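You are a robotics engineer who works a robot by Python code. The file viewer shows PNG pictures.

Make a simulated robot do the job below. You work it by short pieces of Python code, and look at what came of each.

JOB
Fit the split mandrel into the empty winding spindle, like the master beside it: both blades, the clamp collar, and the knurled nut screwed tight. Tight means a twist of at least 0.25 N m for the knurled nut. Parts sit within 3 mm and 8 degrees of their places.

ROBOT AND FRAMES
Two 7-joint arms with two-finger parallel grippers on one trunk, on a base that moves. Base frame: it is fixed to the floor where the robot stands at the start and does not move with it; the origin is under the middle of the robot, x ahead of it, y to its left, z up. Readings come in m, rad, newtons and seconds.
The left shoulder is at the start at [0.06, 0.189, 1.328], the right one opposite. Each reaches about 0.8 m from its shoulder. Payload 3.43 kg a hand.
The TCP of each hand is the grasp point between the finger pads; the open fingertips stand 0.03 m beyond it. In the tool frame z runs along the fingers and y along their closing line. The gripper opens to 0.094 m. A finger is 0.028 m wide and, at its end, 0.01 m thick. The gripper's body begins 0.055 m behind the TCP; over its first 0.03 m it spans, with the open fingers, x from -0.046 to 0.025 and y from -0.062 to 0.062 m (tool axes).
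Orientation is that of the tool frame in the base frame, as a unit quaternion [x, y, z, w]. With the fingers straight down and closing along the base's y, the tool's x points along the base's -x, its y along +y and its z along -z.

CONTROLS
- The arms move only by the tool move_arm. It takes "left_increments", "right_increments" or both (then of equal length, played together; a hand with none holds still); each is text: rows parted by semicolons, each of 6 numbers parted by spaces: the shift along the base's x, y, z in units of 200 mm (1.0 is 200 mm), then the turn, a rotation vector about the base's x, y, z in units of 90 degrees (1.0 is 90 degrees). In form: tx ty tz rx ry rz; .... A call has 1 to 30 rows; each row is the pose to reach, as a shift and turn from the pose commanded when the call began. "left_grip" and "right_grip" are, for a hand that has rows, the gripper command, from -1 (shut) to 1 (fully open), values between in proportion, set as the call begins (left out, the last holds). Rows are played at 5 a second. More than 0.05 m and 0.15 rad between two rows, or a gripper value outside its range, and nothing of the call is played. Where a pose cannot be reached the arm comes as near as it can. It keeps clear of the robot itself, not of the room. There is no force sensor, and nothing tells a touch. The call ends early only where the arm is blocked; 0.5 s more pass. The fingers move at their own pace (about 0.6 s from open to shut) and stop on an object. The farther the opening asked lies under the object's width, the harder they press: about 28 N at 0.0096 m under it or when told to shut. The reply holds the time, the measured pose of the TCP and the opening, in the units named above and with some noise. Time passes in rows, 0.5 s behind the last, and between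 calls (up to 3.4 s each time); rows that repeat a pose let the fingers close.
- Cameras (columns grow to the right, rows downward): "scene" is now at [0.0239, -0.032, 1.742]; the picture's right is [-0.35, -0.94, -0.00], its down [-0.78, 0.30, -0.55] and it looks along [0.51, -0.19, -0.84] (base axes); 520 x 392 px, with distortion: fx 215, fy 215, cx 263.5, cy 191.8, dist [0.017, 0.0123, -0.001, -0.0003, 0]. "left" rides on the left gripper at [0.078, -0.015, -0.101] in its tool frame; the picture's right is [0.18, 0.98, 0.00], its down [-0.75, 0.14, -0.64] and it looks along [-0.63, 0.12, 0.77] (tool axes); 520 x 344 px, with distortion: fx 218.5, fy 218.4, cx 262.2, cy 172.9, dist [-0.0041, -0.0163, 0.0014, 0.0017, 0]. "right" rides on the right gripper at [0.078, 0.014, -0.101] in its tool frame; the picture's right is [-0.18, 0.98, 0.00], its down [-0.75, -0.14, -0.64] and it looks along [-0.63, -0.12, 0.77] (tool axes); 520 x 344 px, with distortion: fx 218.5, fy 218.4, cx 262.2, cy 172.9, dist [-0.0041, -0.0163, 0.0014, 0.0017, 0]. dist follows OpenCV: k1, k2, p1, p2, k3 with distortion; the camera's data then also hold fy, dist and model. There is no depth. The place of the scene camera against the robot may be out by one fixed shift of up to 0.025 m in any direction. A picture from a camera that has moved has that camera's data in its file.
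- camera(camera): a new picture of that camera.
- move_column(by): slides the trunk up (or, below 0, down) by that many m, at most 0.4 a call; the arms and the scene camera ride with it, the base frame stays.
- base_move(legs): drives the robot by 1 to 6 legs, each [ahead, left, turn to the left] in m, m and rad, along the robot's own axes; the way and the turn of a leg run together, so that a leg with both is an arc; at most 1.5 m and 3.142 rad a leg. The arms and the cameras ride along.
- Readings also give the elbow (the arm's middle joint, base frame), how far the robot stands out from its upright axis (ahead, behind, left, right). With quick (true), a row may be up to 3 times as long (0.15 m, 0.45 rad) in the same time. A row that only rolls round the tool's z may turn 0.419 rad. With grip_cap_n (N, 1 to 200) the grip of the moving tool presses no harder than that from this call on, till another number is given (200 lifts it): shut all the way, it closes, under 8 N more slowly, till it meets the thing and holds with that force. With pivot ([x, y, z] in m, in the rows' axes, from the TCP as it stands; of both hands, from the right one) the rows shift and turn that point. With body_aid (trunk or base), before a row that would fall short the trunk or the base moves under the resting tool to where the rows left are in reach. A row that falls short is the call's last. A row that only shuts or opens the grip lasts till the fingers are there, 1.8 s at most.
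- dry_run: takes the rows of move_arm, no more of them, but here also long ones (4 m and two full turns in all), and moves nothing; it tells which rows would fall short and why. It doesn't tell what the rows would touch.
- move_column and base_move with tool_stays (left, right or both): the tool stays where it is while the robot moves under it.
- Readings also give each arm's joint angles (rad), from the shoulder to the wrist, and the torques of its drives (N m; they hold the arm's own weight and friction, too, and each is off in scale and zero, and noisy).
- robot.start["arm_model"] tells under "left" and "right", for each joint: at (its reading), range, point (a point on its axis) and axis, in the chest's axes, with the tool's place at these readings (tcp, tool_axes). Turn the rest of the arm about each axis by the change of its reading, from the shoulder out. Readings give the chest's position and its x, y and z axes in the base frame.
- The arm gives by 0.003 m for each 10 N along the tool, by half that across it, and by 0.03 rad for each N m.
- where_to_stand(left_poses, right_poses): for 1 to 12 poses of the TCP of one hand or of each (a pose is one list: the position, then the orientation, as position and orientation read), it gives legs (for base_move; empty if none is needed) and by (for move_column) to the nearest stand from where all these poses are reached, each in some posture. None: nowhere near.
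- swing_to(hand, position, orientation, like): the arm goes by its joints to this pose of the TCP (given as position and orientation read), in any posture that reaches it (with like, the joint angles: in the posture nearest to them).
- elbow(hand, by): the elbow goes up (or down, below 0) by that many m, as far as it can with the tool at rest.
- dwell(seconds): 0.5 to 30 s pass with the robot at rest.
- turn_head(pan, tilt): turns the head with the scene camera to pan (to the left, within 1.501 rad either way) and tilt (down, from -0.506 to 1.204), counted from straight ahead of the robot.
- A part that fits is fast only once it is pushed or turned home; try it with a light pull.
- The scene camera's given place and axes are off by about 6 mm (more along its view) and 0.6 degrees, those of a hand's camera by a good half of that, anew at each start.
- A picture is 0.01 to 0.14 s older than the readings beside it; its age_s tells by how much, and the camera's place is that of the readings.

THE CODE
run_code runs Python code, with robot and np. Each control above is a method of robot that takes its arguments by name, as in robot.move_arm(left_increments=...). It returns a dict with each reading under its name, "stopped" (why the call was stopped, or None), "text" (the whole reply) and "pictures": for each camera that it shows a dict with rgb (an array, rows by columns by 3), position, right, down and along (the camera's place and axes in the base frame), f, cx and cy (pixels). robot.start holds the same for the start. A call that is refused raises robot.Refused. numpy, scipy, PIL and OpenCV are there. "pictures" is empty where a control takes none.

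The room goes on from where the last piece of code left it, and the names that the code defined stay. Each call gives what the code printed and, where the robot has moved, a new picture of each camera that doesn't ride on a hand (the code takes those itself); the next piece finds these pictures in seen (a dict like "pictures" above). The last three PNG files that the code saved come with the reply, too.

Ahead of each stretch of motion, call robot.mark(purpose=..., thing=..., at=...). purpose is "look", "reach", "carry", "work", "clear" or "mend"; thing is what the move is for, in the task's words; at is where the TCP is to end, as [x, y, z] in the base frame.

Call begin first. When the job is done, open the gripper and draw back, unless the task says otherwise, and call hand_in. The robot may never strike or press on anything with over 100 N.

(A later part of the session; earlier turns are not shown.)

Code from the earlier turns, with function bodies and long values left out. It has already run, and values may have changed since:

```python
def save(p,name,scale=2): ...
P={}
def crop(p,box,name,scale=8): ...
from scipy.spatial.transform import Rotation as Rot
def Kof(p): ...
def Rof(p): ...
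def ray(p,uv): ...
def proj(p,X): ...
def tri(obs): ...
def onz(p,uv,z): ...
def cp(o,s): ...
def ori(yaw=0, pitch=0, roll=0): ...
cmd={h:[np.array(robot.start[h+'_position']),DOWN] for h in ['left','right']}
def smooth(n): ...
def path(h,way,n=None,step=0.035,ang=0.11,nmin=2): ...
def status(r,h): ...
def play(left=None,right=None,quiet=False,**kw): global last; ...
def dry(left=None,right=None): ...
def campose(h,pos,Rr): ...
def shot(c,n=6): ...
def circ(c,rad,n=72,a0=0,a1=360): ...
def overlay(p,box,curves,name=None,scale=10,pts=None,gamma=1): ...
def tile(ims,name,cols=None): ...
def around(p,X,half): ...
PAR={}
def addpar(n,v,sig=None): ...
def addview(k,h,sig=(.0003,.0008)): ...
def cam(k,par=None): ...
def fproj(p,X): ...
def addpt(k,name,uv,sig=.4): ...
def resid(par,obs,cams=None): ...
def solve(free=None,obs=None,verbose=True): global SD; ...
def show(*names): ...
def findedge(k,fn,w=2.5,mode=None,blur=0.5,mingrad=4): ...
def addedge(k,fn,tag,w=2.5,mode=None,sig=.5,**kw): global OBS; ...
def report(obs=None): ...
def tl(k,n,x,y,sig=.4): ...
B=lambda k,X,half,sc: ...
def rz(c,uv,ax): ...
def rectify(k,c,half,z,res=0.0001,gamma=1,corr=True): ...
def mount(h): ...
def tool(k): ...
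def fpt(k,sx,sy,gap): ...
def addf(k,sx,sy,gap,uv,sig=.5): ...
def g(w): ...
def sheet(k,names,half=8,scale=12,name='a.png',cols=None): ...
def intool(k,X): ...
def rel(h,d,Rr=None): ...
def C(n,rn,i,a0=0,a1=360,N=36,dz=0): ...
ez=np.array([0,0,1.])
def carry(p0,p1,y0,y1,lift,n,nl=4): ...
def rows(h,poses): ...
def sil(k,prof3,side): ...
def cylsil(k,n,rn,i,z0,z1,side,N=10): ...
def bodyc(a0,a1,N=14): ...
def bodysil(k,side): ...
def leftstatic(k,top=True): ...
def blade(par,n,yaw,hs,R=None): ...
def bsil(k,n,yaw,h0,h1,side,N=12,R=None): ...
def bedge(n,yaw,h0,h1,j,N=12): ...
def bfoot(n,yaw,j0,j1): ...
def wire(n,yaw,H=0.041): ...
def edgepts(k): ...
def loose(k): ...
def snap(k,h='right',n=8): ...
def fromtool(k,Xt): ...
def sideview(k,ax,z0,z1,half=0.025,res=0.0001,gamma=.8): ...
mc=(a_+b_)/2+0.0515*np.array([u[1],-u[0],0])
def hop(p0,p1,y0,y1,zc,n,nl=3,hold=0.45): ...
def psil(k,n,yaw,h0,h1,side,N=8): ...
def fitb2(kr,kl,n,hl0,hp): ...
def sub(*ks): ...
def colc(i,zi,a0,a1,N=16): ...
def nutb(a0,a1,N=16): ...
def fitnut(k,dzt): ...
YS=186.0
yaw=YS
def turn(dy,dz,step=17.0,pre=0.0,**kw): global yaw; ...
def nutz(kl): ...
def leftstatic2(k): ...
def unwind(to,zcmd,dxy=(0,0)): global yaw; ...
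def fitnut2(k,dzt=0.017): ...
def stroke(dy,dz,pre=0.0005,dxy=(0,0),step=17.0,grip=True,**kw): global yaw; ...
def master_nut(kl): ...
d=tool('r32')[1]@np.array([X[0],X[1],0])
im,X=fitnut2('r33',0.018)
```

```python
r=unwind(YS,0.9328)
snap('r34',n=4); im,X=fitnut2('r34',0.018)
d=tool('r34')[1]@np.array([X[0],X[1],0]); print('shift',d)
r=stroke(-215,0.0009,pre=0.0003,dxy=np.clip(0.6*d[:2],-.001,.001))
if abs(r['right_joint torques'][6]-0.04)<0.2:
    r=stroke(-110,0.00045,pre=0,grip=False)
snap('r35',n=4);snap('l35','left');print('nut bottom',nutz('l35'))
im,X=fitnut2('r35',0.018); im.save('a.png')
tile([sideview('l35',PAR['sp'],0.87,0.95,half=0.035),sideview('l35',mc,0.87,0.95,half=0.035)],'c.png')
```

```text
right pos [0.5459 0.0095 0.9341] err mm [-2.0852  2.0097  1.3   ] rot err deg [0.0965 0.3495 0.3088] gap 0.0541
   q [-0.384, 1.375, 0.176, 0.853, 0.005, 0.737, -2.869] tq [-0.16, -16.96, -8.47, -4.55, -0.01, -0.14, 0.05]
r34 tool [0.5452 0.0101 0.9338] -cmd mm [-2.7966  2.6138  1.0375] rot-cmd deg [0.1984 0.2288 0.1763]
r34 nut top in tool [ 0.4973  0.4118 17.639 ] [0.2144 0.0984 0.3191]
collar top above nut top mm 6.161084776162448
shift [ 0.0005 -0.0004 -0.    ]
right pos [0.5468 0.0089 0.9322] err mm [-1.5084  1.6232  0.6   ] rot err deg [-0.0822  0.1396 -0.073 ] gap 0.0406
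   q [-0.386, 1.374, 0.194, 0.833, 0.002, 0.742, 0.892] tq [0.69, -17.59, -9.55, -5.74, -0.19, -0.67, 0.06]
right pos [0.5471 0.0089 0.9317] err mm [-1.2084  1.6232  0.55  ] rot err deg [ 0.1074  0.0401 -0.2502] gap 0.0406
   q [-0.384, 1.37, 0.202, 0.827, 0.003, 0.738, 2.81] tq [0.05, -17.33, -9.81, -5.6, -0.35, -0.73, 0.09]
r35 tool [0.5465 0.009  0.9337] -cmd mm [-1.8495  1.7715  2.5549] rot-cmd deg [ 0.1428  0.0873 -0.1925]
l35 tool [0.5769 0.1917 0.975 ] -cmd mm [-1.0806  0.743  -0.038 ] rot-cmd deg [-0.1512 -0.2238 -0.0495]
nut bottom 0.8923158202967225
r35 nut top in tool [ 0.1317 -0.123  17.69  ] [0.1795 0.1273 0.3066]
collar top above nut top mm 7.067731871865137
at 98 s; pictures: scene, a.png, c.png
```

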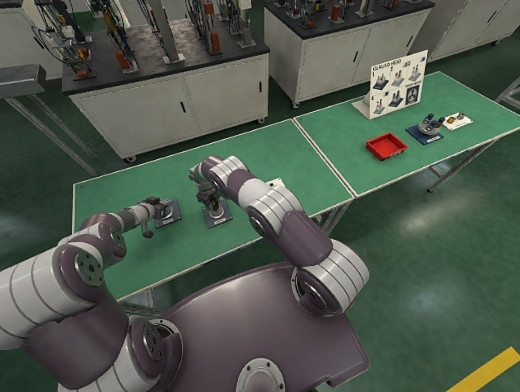

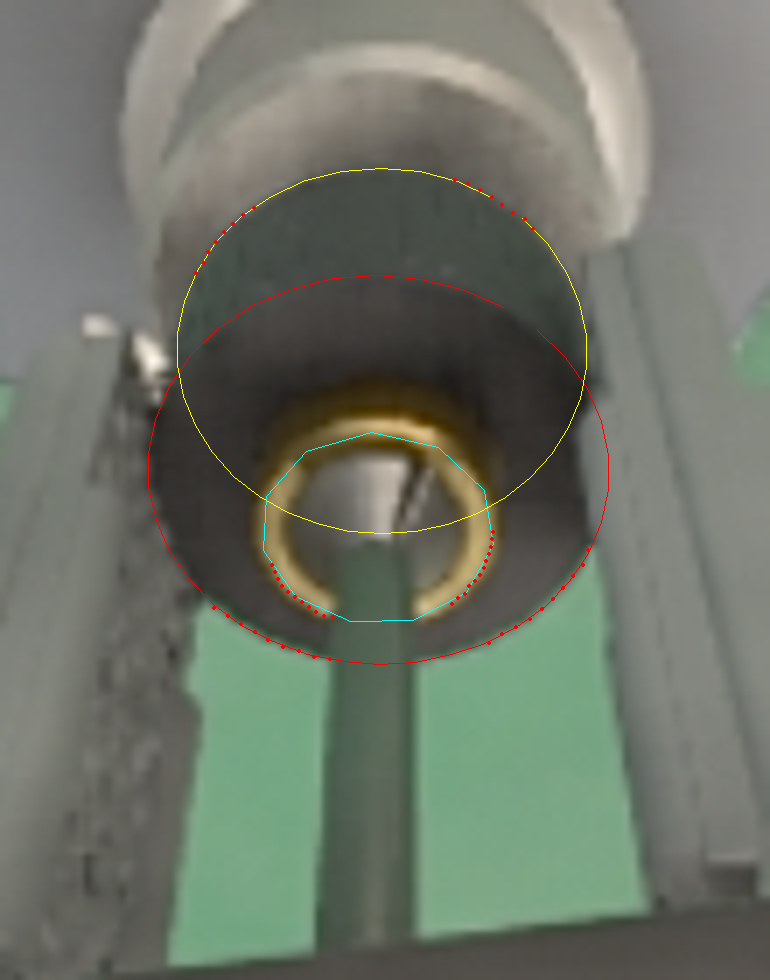

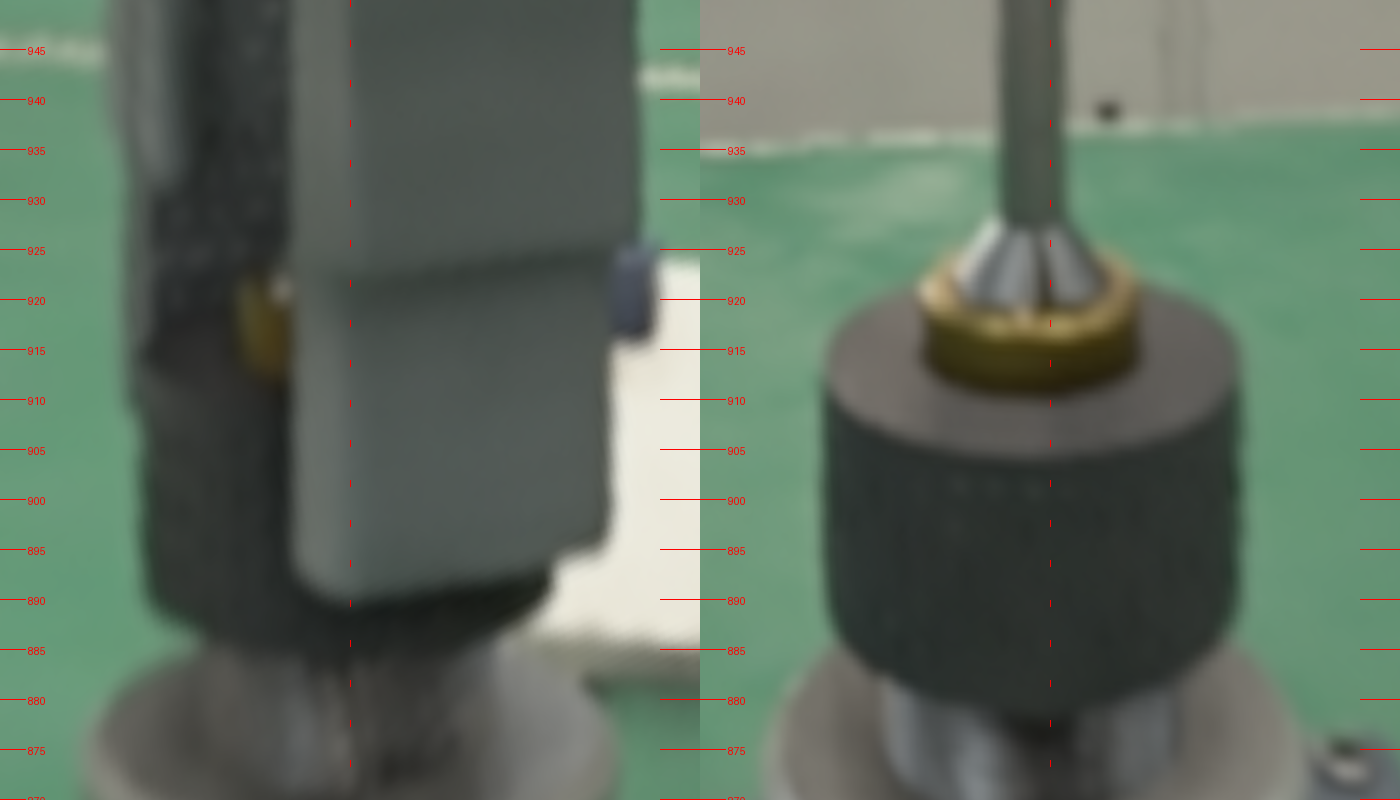

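```python
r=unwind(YS,0.9316)
snap('r36',n=4); im,X=fitnut2('r36',0.018)
d=tool('r36')[1]@np.array([X[0],X[1],0]); print('shift',d)
r=stroke(-90,0.0004,pre=0.0003,dxy=np.clip(0.6*d[:2],-.001,.001))
log=[(yaw,r['right_joint torques'][6],r['right_joint angles'][6])]
while abs(r['right_joint torques'][6]-0.04)<0.17 and yaw>-110:
    r=stroke(-30,0.000125,pre=0,grip=False,step=15,quiet=True)
    log.append((yaw,r['right_joint torques'][6],r['right_joint angles'][6],r['right_finger_gap'],r['stopped']))
for l_ in log: print(l_)
status(r,'right')
snap('r37',n=4);snap('l37','left');print('nut bottom',nutz('l37'))
im,X=fitnut2('r37',0.018); im.save('a.png')
tile([sideview('l37',PAR['sp'],0.87,0.95,half=0.035),sideview('l37',mc,0.87,0.95,half=0.035)],'c.png')
```

```text
right pos [0.5469 0.0089 0.9322] err mm [-1.4084  1.6232  0.6   ] rot err deg [-0.2228 -0.1264  0.1881] gap 0.0546
   q [-0.387, 1.36, 0.223, 0.815, -0.007, 0.744, -2.857] tq [-0.57, -17.11, -8.4, -4.31, -0.14, -0.17, 0.01]
r36 tool [0.5455 0.0083 0.9332] -cmd mm [-2.8155  0.9885  1.554 ] rot-cmd deg [-0.2772  0.0603  0.106 ]
r36 nut top in tool [ 0.1604 -0.2848 18.3755] [0.243  0.1059 0.35  ]
collar top above nut top mm 7.608621578280858
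shift [ 0.0001  0.0003 -0.    ]
right pos [0.5471 0.0086 0.9318] err mm [-1.286   1.1431  0.9   ] rot err deg [-0.0936  0.2384 -0.0851] gap 0.0412
   q [-0.386, 1.398, 0.143, 0.864, -0.002, 0.738, -1.288] tq [0.0, -17.46, -9.65, -5.23, -0.18, -0.53, 0.07]
(96.0, 0.07, -1.288)
(66.0, 0.04, -0.77, 0.0412, None)
(36.0, 0.22, -0.248, 0.0412, None)
right pos [0.5458 0.0077 0.9326] err mm [-2.586   0.2431  1.95  ] rot err deg [-0.1063  0.3271  0.2536] gap 0.0412
   q [-0.384, 1.396, 0.152, 0.855, 0.002, 0.742, -0.248] tq [0.78, -17.15, -9.54, -5.15, -0.09, -0.82, 0.22]
r37 tool [0.547  0.0079 0.9325] -cmd mm [-1.4261  0.4637  1.8486] rot-cmd deg [0.0266 0.1747 0.0269]
l37 tool [0.577  0.1918 0.9747] -cmd mm [-0.9791  0.7521 -0.2626] rot-cmd deg [-0.1507 -0.2114 -0.0448]
nut bottom 0.8918338854326647
r37 nut top in tool [ 0.2348 -0.0452 18.0199] [0.1837 0.1193 0.3075]
collar top above nut top mm 7.7217169023222585
at 107 s; pictures: scene, a.png, c.png
```

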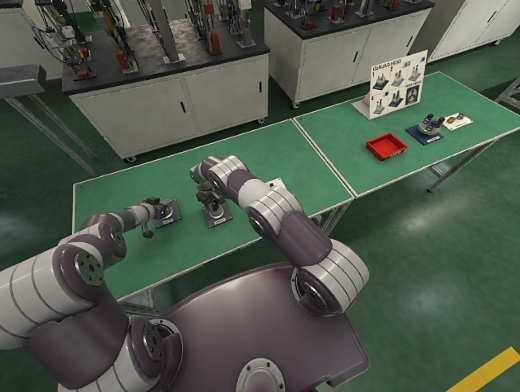

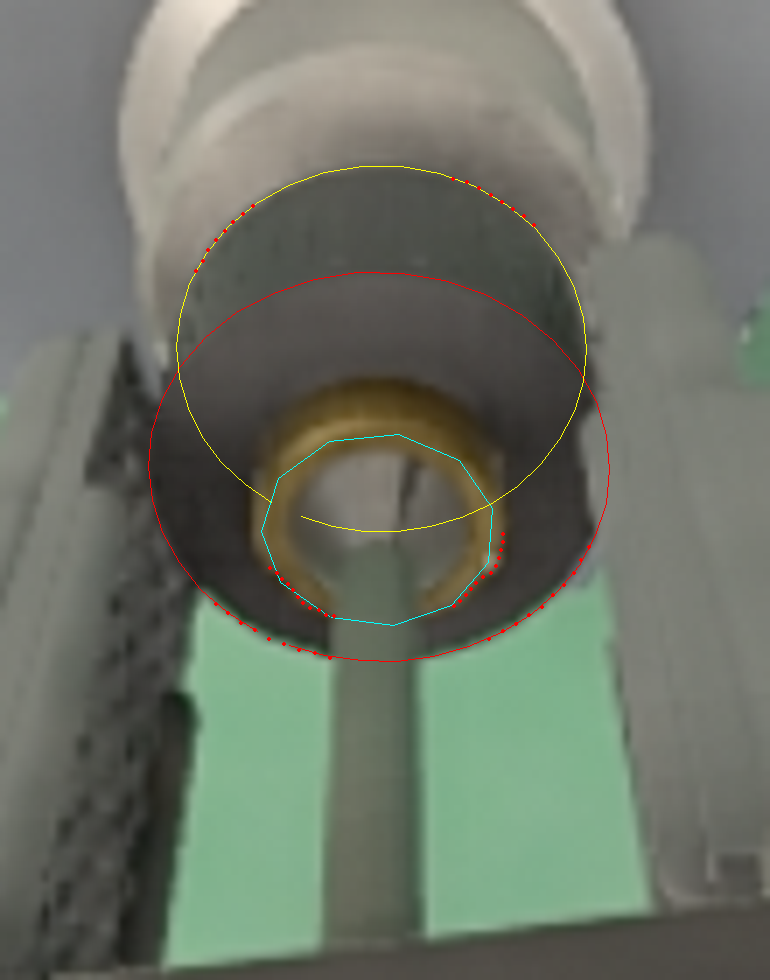

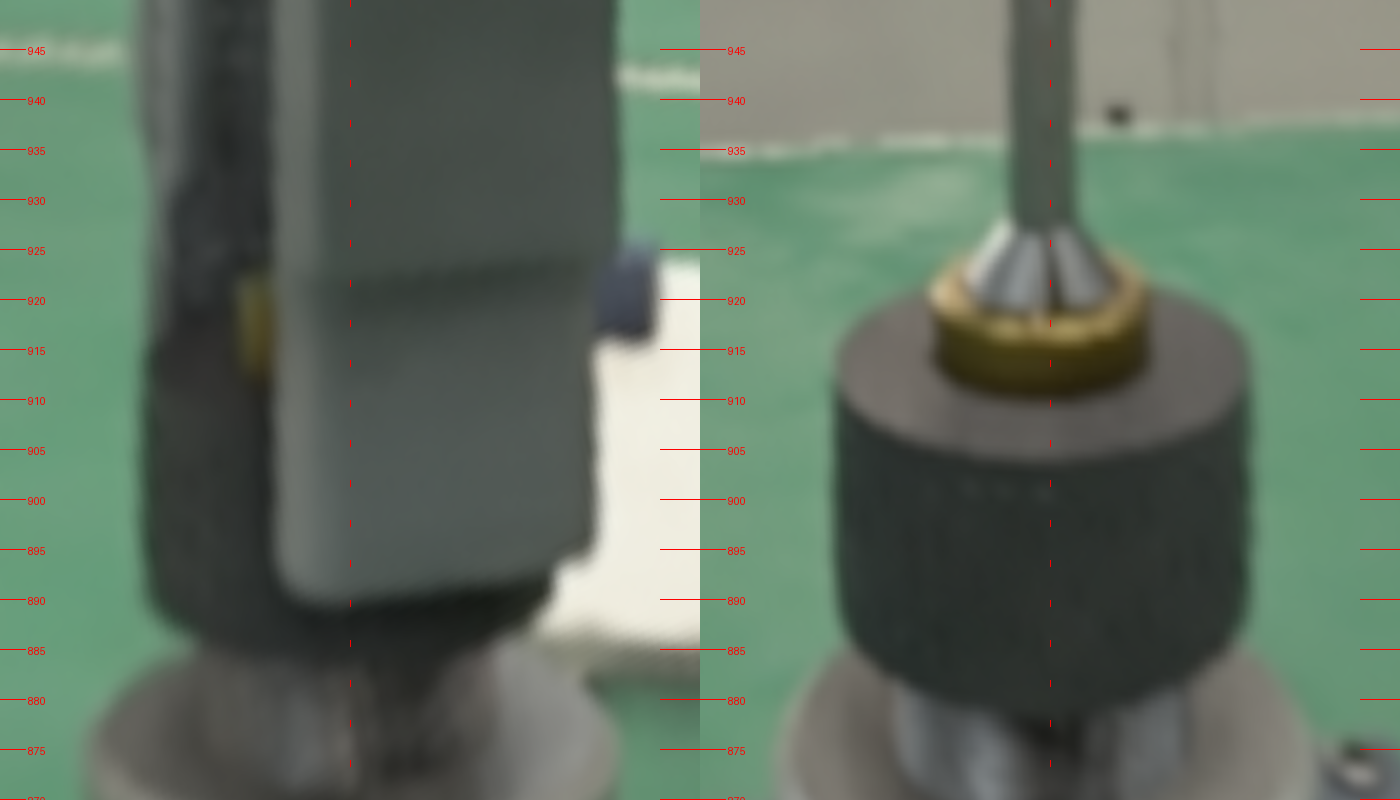

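```python
for i in range(6):
    r=stroke(-8,0.00003,pre=0,grip=False,step=8,quiet=True)
    e=np.degrees((Rot.from_quat(r['right_orientation'])*cmd['right'][1].inv()).as_rotvec())[2]
    print(yaw,'tq7',r['right_joint torques'][6],'q7',r['right_joint angles'][6],'yaw lag deg %.2f'%e,r['right_finger_gap'],r['stopped'])
    if r['right_joint torques'][6]>0.53: break
status(r,'right')
snap('r38',n=6);snap('l38','left');print('nut bottom',nutz('l38'))
tile([overlay(cam(k),(205,80,315,220),[],None,7,gamma=.6) for k in('r37','r38')],'b.png')
```

```text
28.0 tq7 0.33 q7 -0.11 yaw lag deg 0.49 0.0412 None
20.0 tq7 0.34 q7 0.026 yaw lag deg 0.39 0.0414 None
12.0 tq7 0.2 q7 0.178 yaw lag deg 0.17 0.0423 None
4.0 tq7 0.17 q7 0.314 yaw lag deg 0.24 0.0415 None
-4.0 tq7 0.21 q7 0.456 yaw lag deg 0.22 0.0406 None
-12.0 tq7 0.46 q7 0.586 yaw lag deg 0.52 0.0406 None
right pos [0.5482 0.0085 0.9314] err mm [-0.186   1.0431  0.93  ] rot err deg [-0.078   0.3539  0.5218] gap 0.0406
   q [-0.386, 1.395, 0.157, 0.848, -0.002, 0.744, 0.586] tq [-0.94, -16.56, -8.63, -4.48, 0.41, -0.13, 0.46]
r38 tool [0.5469 0.009  0.9315] -cmd mm [-1.4491  1.5113  1.0742] rot-cmd deg [-0.1553  0.108   0.4546]
l38 tool [0.5771 0.1915 0.9748] -cmd mm [-0.8797  0.4568 -0.1848] rot-cmd deg [-0.1341 -0.209  -0.0448]
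nut bottom 0.8918407474064912
at 111 s; pictures: scene, b.png
```

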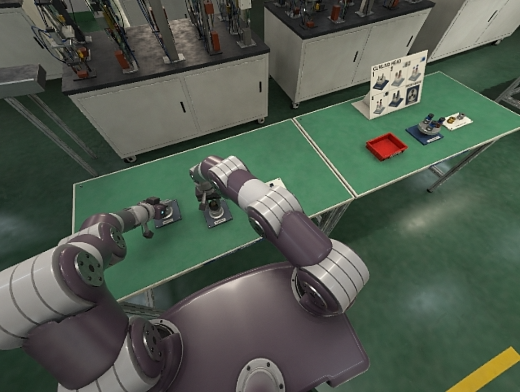

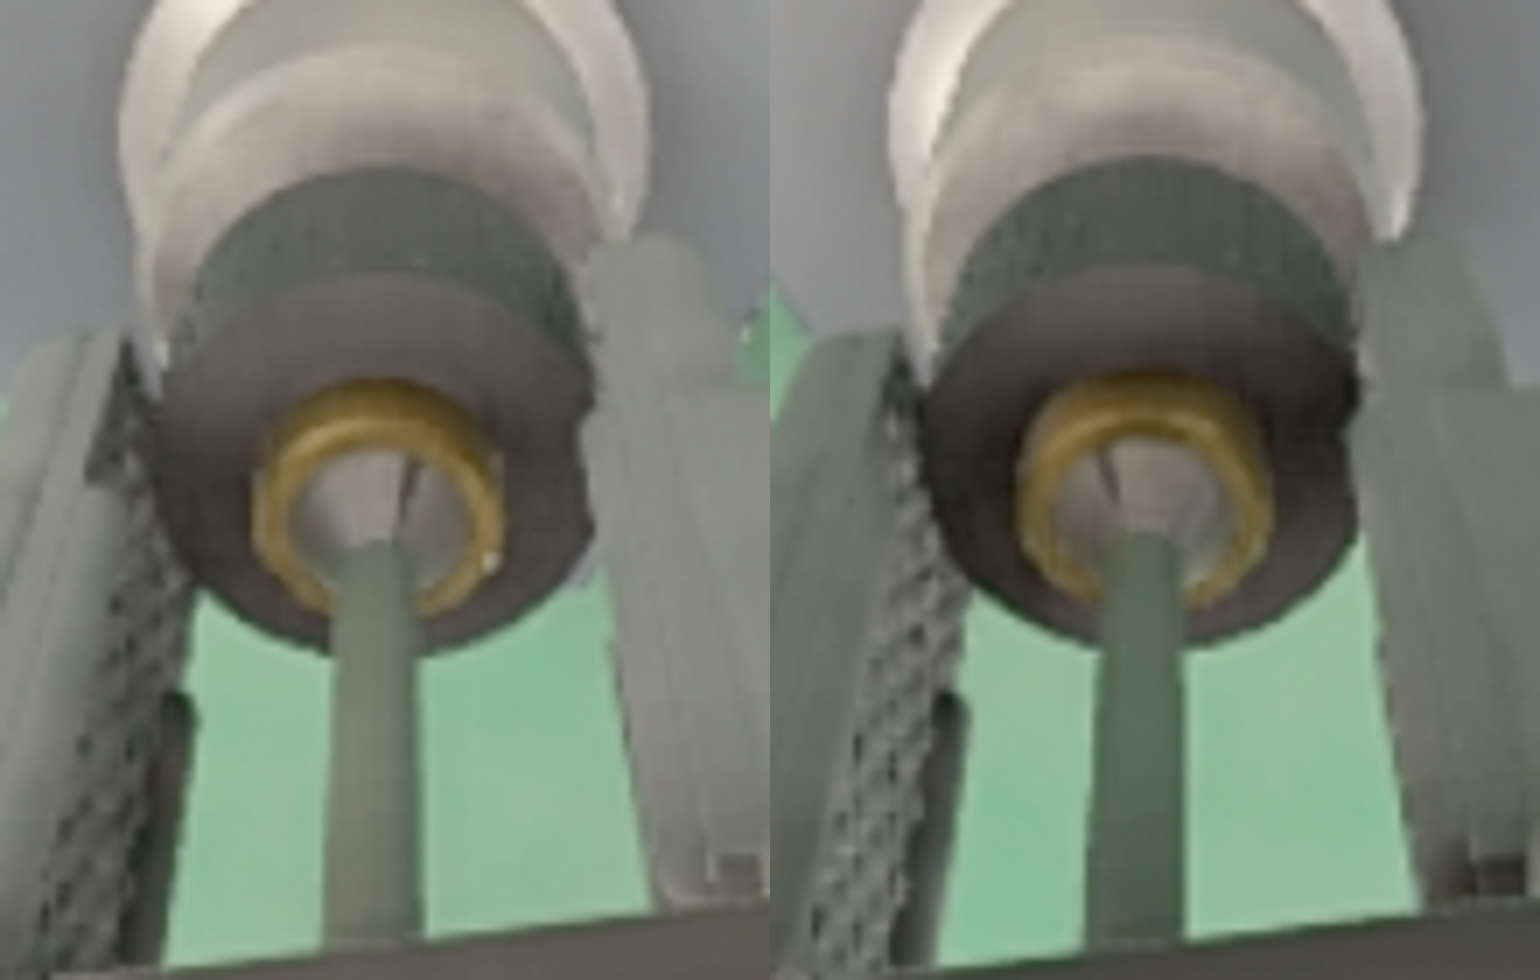

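```python
p0=cmd['right'][0].copy()
r=play(right=[(p0,ori(yaw)),(p0,ori(yaw-1.5)),(p0,ori(yaw-3))],right_grip=-1,grip_cap_n=200); yaw-=3
for i in range(4):
    e=np.degrees((Rot.from_quat(r['right_orientation'])*cmd['right'][1].inv()).as_rotvec())[2]
    print(yaw,'tq7',r['right_joint torques'][6],'q7',r['right_joint angles'][6],'yaw lag deg %.2f'%e,r['right_finger_gap'],r['stopped'])
    if r['right_joint torques'][6]>0.58 or i==3: break
    r=stroke(-3,0,pre=0,grip=False,step=3,quiet=True)
snap('r39',n=6);snap('l39','left');print('nut bottom',nutz('l39'))
```

```text
right pos [0.5482 0.0085 0.9314] err mm [-0.186   1.0431  0.93  ] rot err deg [-0.0688  0.3558  0.6362] gap 0.0403
   q [-0.386, 1.395, 0.157, 0.846, -0.002, 0.745, 0.637] tq [-0.93, -16.76, -8.77, -4.66, 0.11, 0.11, 0.48]
-15.0 tq7 0.48 q7 0.637 yaw lag deg 0.64 0.0403 None
-18.0 tq7 0.42 q7 0.686 yaw lag deg 0.75 0.0403 None
-21.0 tq7 0.58 q7 0.742 yaw lag deg 0.96 0.0403 None
-24.0 tq7 0.4 q7 0.794 yaw lag deg 0.82 0.0403 None
r39 tool [0.5481 0.009  0.9325] -cmd mm [-0.2631  1.5258  2.0434] rot-cmd deg [-0.2404  0.0646  0.8375]
l39 tool [0.5771 0.1915 0.9749] -cmd mm [-0.8791  0.4571 -0.0816] rot-cmd deg [-0.1301 -0.2128 -0.0452]
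nut bottom 0.8917118196214247
at 114 s; pictures: scene
```

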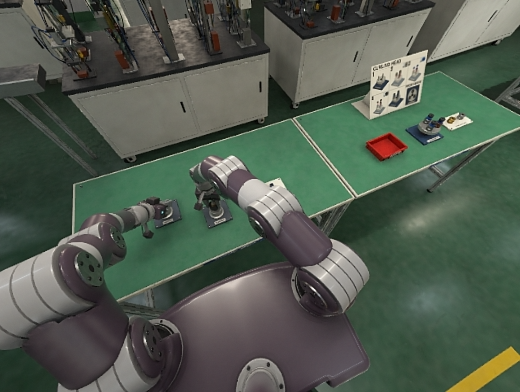

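```python
fin=np.array([0.47,-0.06,1.07])
robot.mark(purpose='clear',thing='knurled nut',at=[0.47,-0.06,1.07])
p0=cmd['right'][0].copy()
pp=[(p0,ori(yaw))]+[(p0+z*ez,ori(yaw)) for z in (0.008,0.028,0.056,0.084)]
pa=pp[-1][0];n=8
for i in range(1,n+1):
    t=i/n;s=t*t*(3-2*t);p=pa+(fin-pa)*s;p[2]=pa[2]+(fin[2]-pa[2])*(1-(1-t)**3);pp.append((p,ori(yaw+(20-yaw)*t)))
r=play(right=pp,right_grip=1)
snap('r40',n=8);snap('l40','left',n=10);print('nut bottom',nutz('l40'))
tile([sideview('l40',PAR['sp'],0.87,0.99,half=0.03),sideview('l40',mc,0.87,0.99,half=0.03)],'c.png')
save(P['r40'],'a.png',3)
```

```text
right pos [ 0.4679 -0.06    1.0697] err mm [-2.1  0.  -0.3] rot err deg [-0.1128 -0.0199 -0.077 ] gap 0.0936
   q [-0.307, 0.675, 0.386, 1.527, -0.003, 0.55, -0.038] tq [-0.2, -12.7, -8.37, -4.08, 0.01, -0.02, 0.02]
r40 tool [ 0.4697 -0.0587  1.0714] -cmd mm [-0.2683  1.2683  1.355 ] rot-cmd deg [-0.0621 -0.1971 -0.0528]
l40 tool [0.5771 0.1916 0.9748] -cmd mm [-0.8797  0.5568 -0.1848] rot-cmd deg [-0.1341 -0.209  -0.0448]
nut bottom 0.8918165649190698
at 117 s; pictures: scene, c.png, a.png
```

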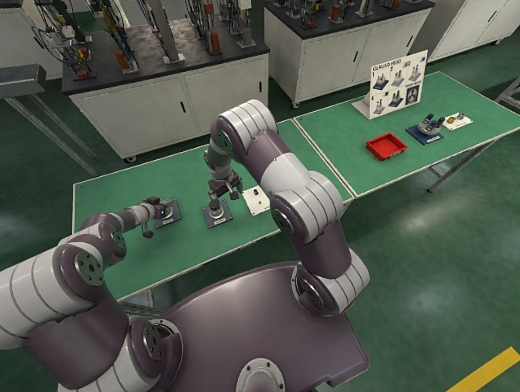

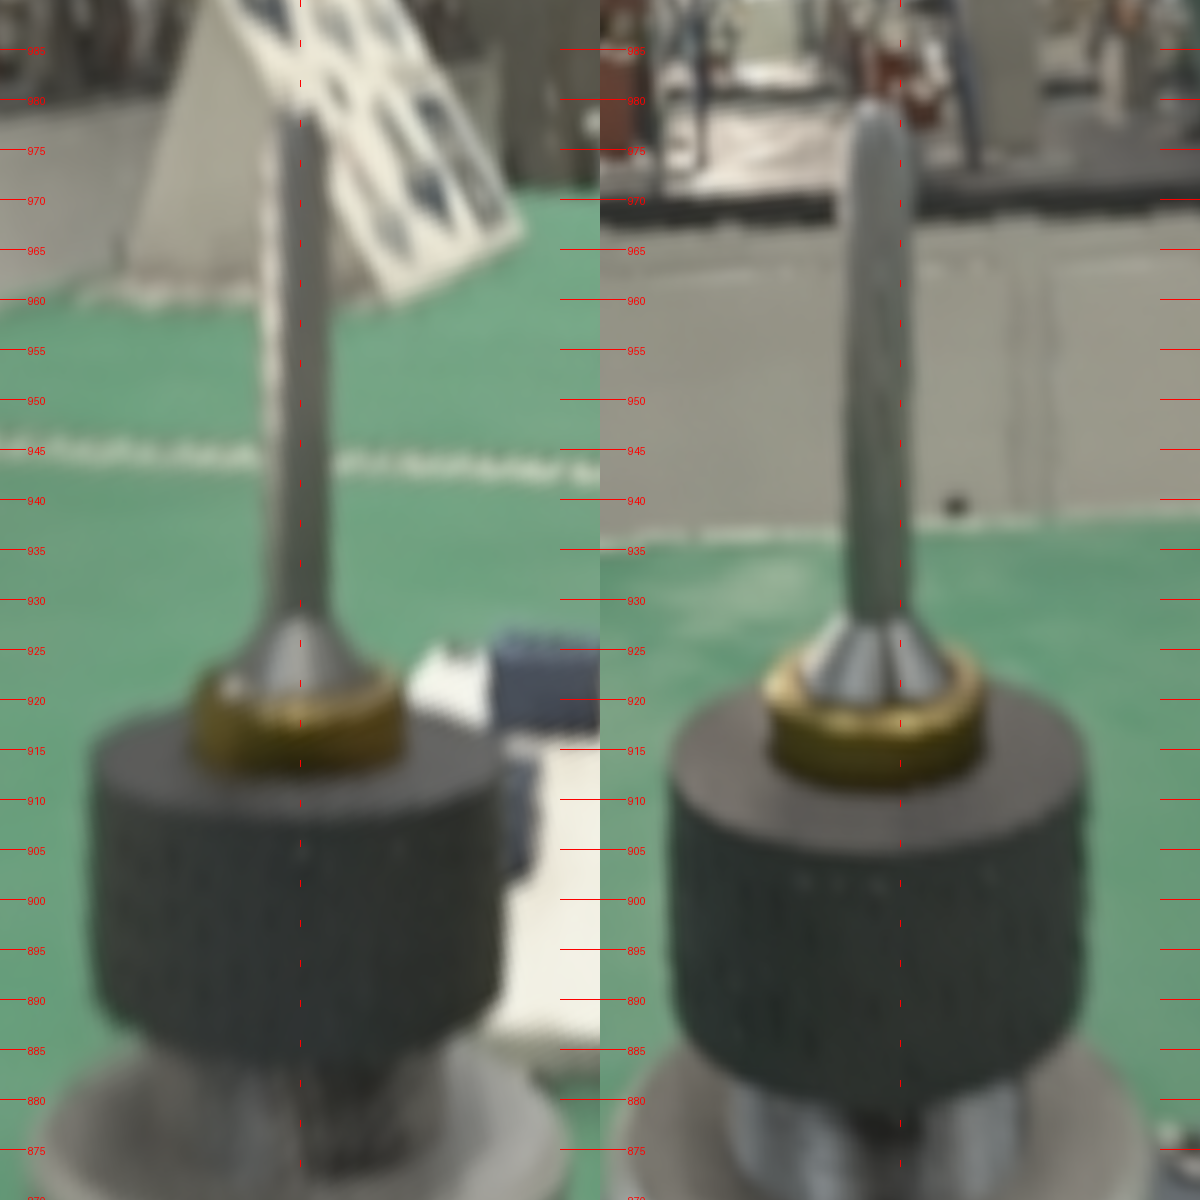

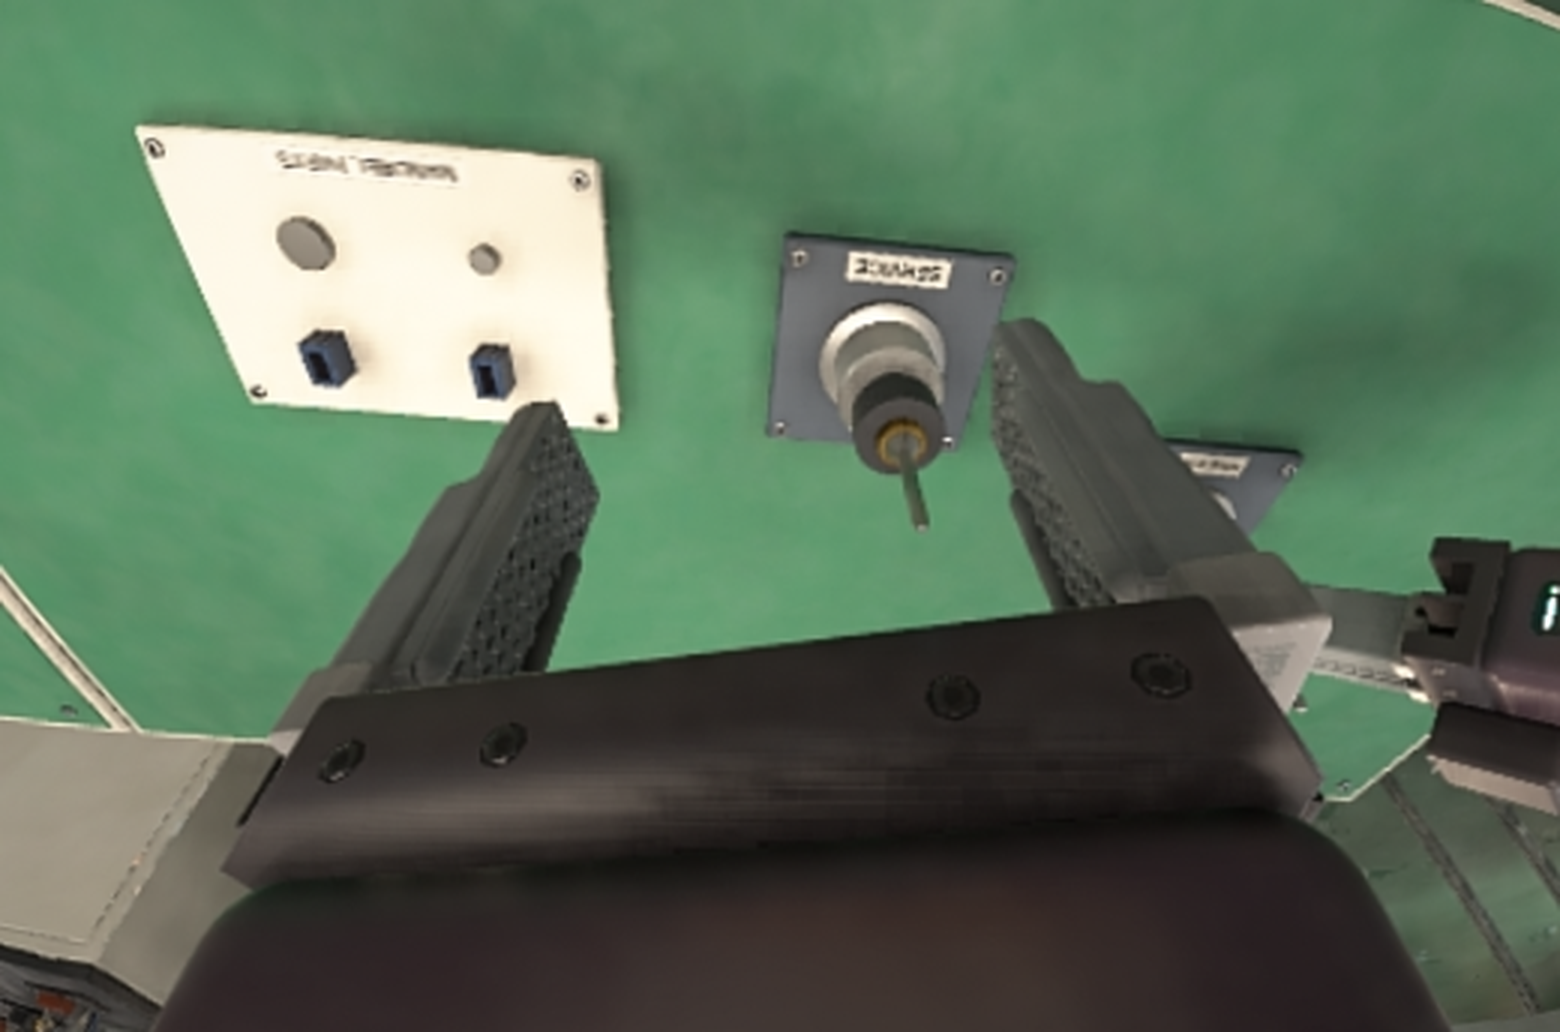

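```python
Rl=cmd['left'][1]
robot.mark(purpose='clear',thing='master',at=[0.48,0.22,1.07])
r=play(left=path('left',[([0.535,0.205,1.02],Rl)],n=3))
r=play(left=path('left',[([0.48,0.22,1.07],Rl)],n=4),left_grip=1)
p=shot('left',4); save(p,'a.png',2)
p=shot('scene',4); crop(p,(130,150,310,260),'b.png',7);
```

```text
left pos [0.5335 0.2062 1.0213] err mm [-1.5  1.2  1.3] rot err deg [ 0.0401 -0.1323  0.1371] gap 0.0026
   q [0.272, 0.396, 1.573, 0.62, 1.597, 0.578, -2.313] tq [-0.88, -8.98, -8.8, -2.56, 0.21, 0.54, -0.05]
left pos [0.4785 0.2203 1.0698] err mm [-1.5  0.3 -0.2] rot err deg [ 0.0993 -0.151   0.28  ] gap 0.094
   q [0.365, 0.113, 1.581, 1.004, 1.674, 0.625, -2.501] tq [-0.31, -7.06, -9.04, -2.17, 0.16, 0.7, 0.0]
at 120 s; pictures: scene, a.png, b.png
```

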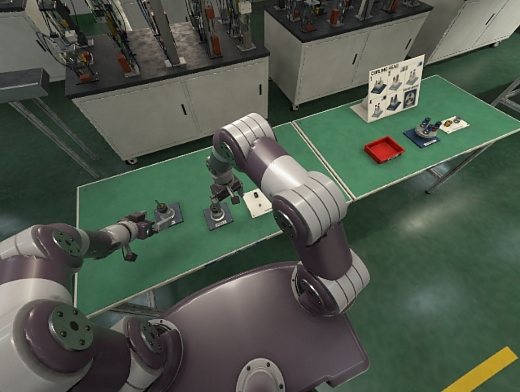

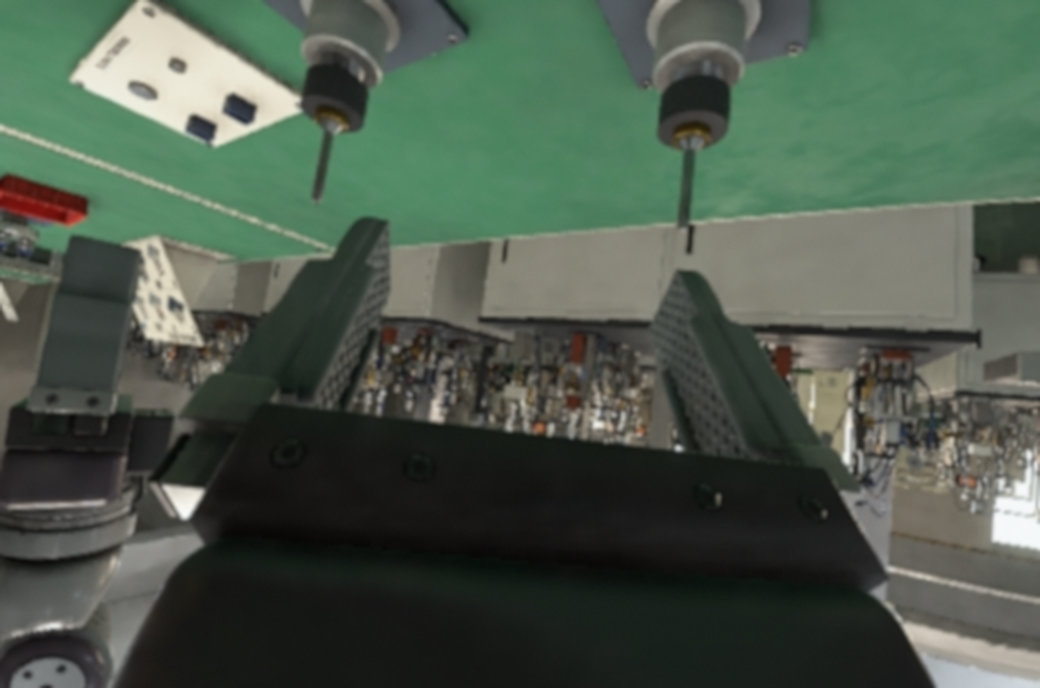

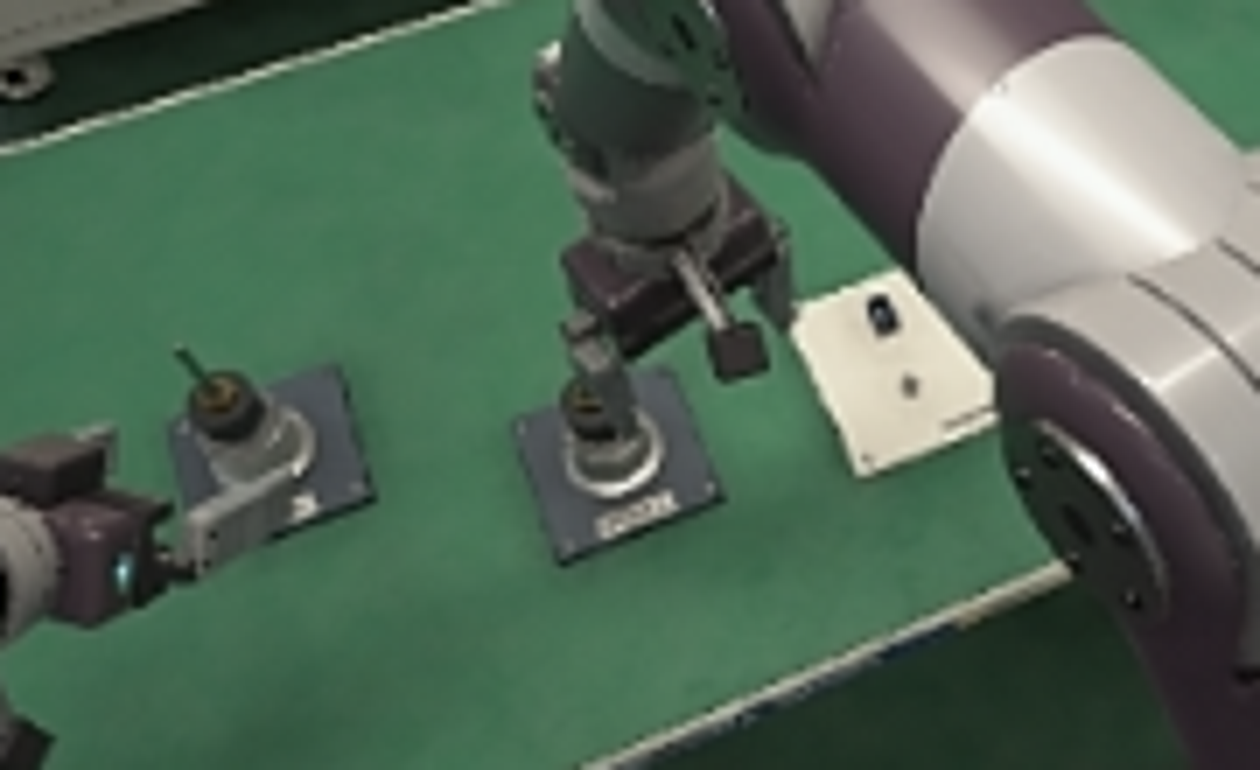

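Request:
hand_in()

```text
Handed in.
```

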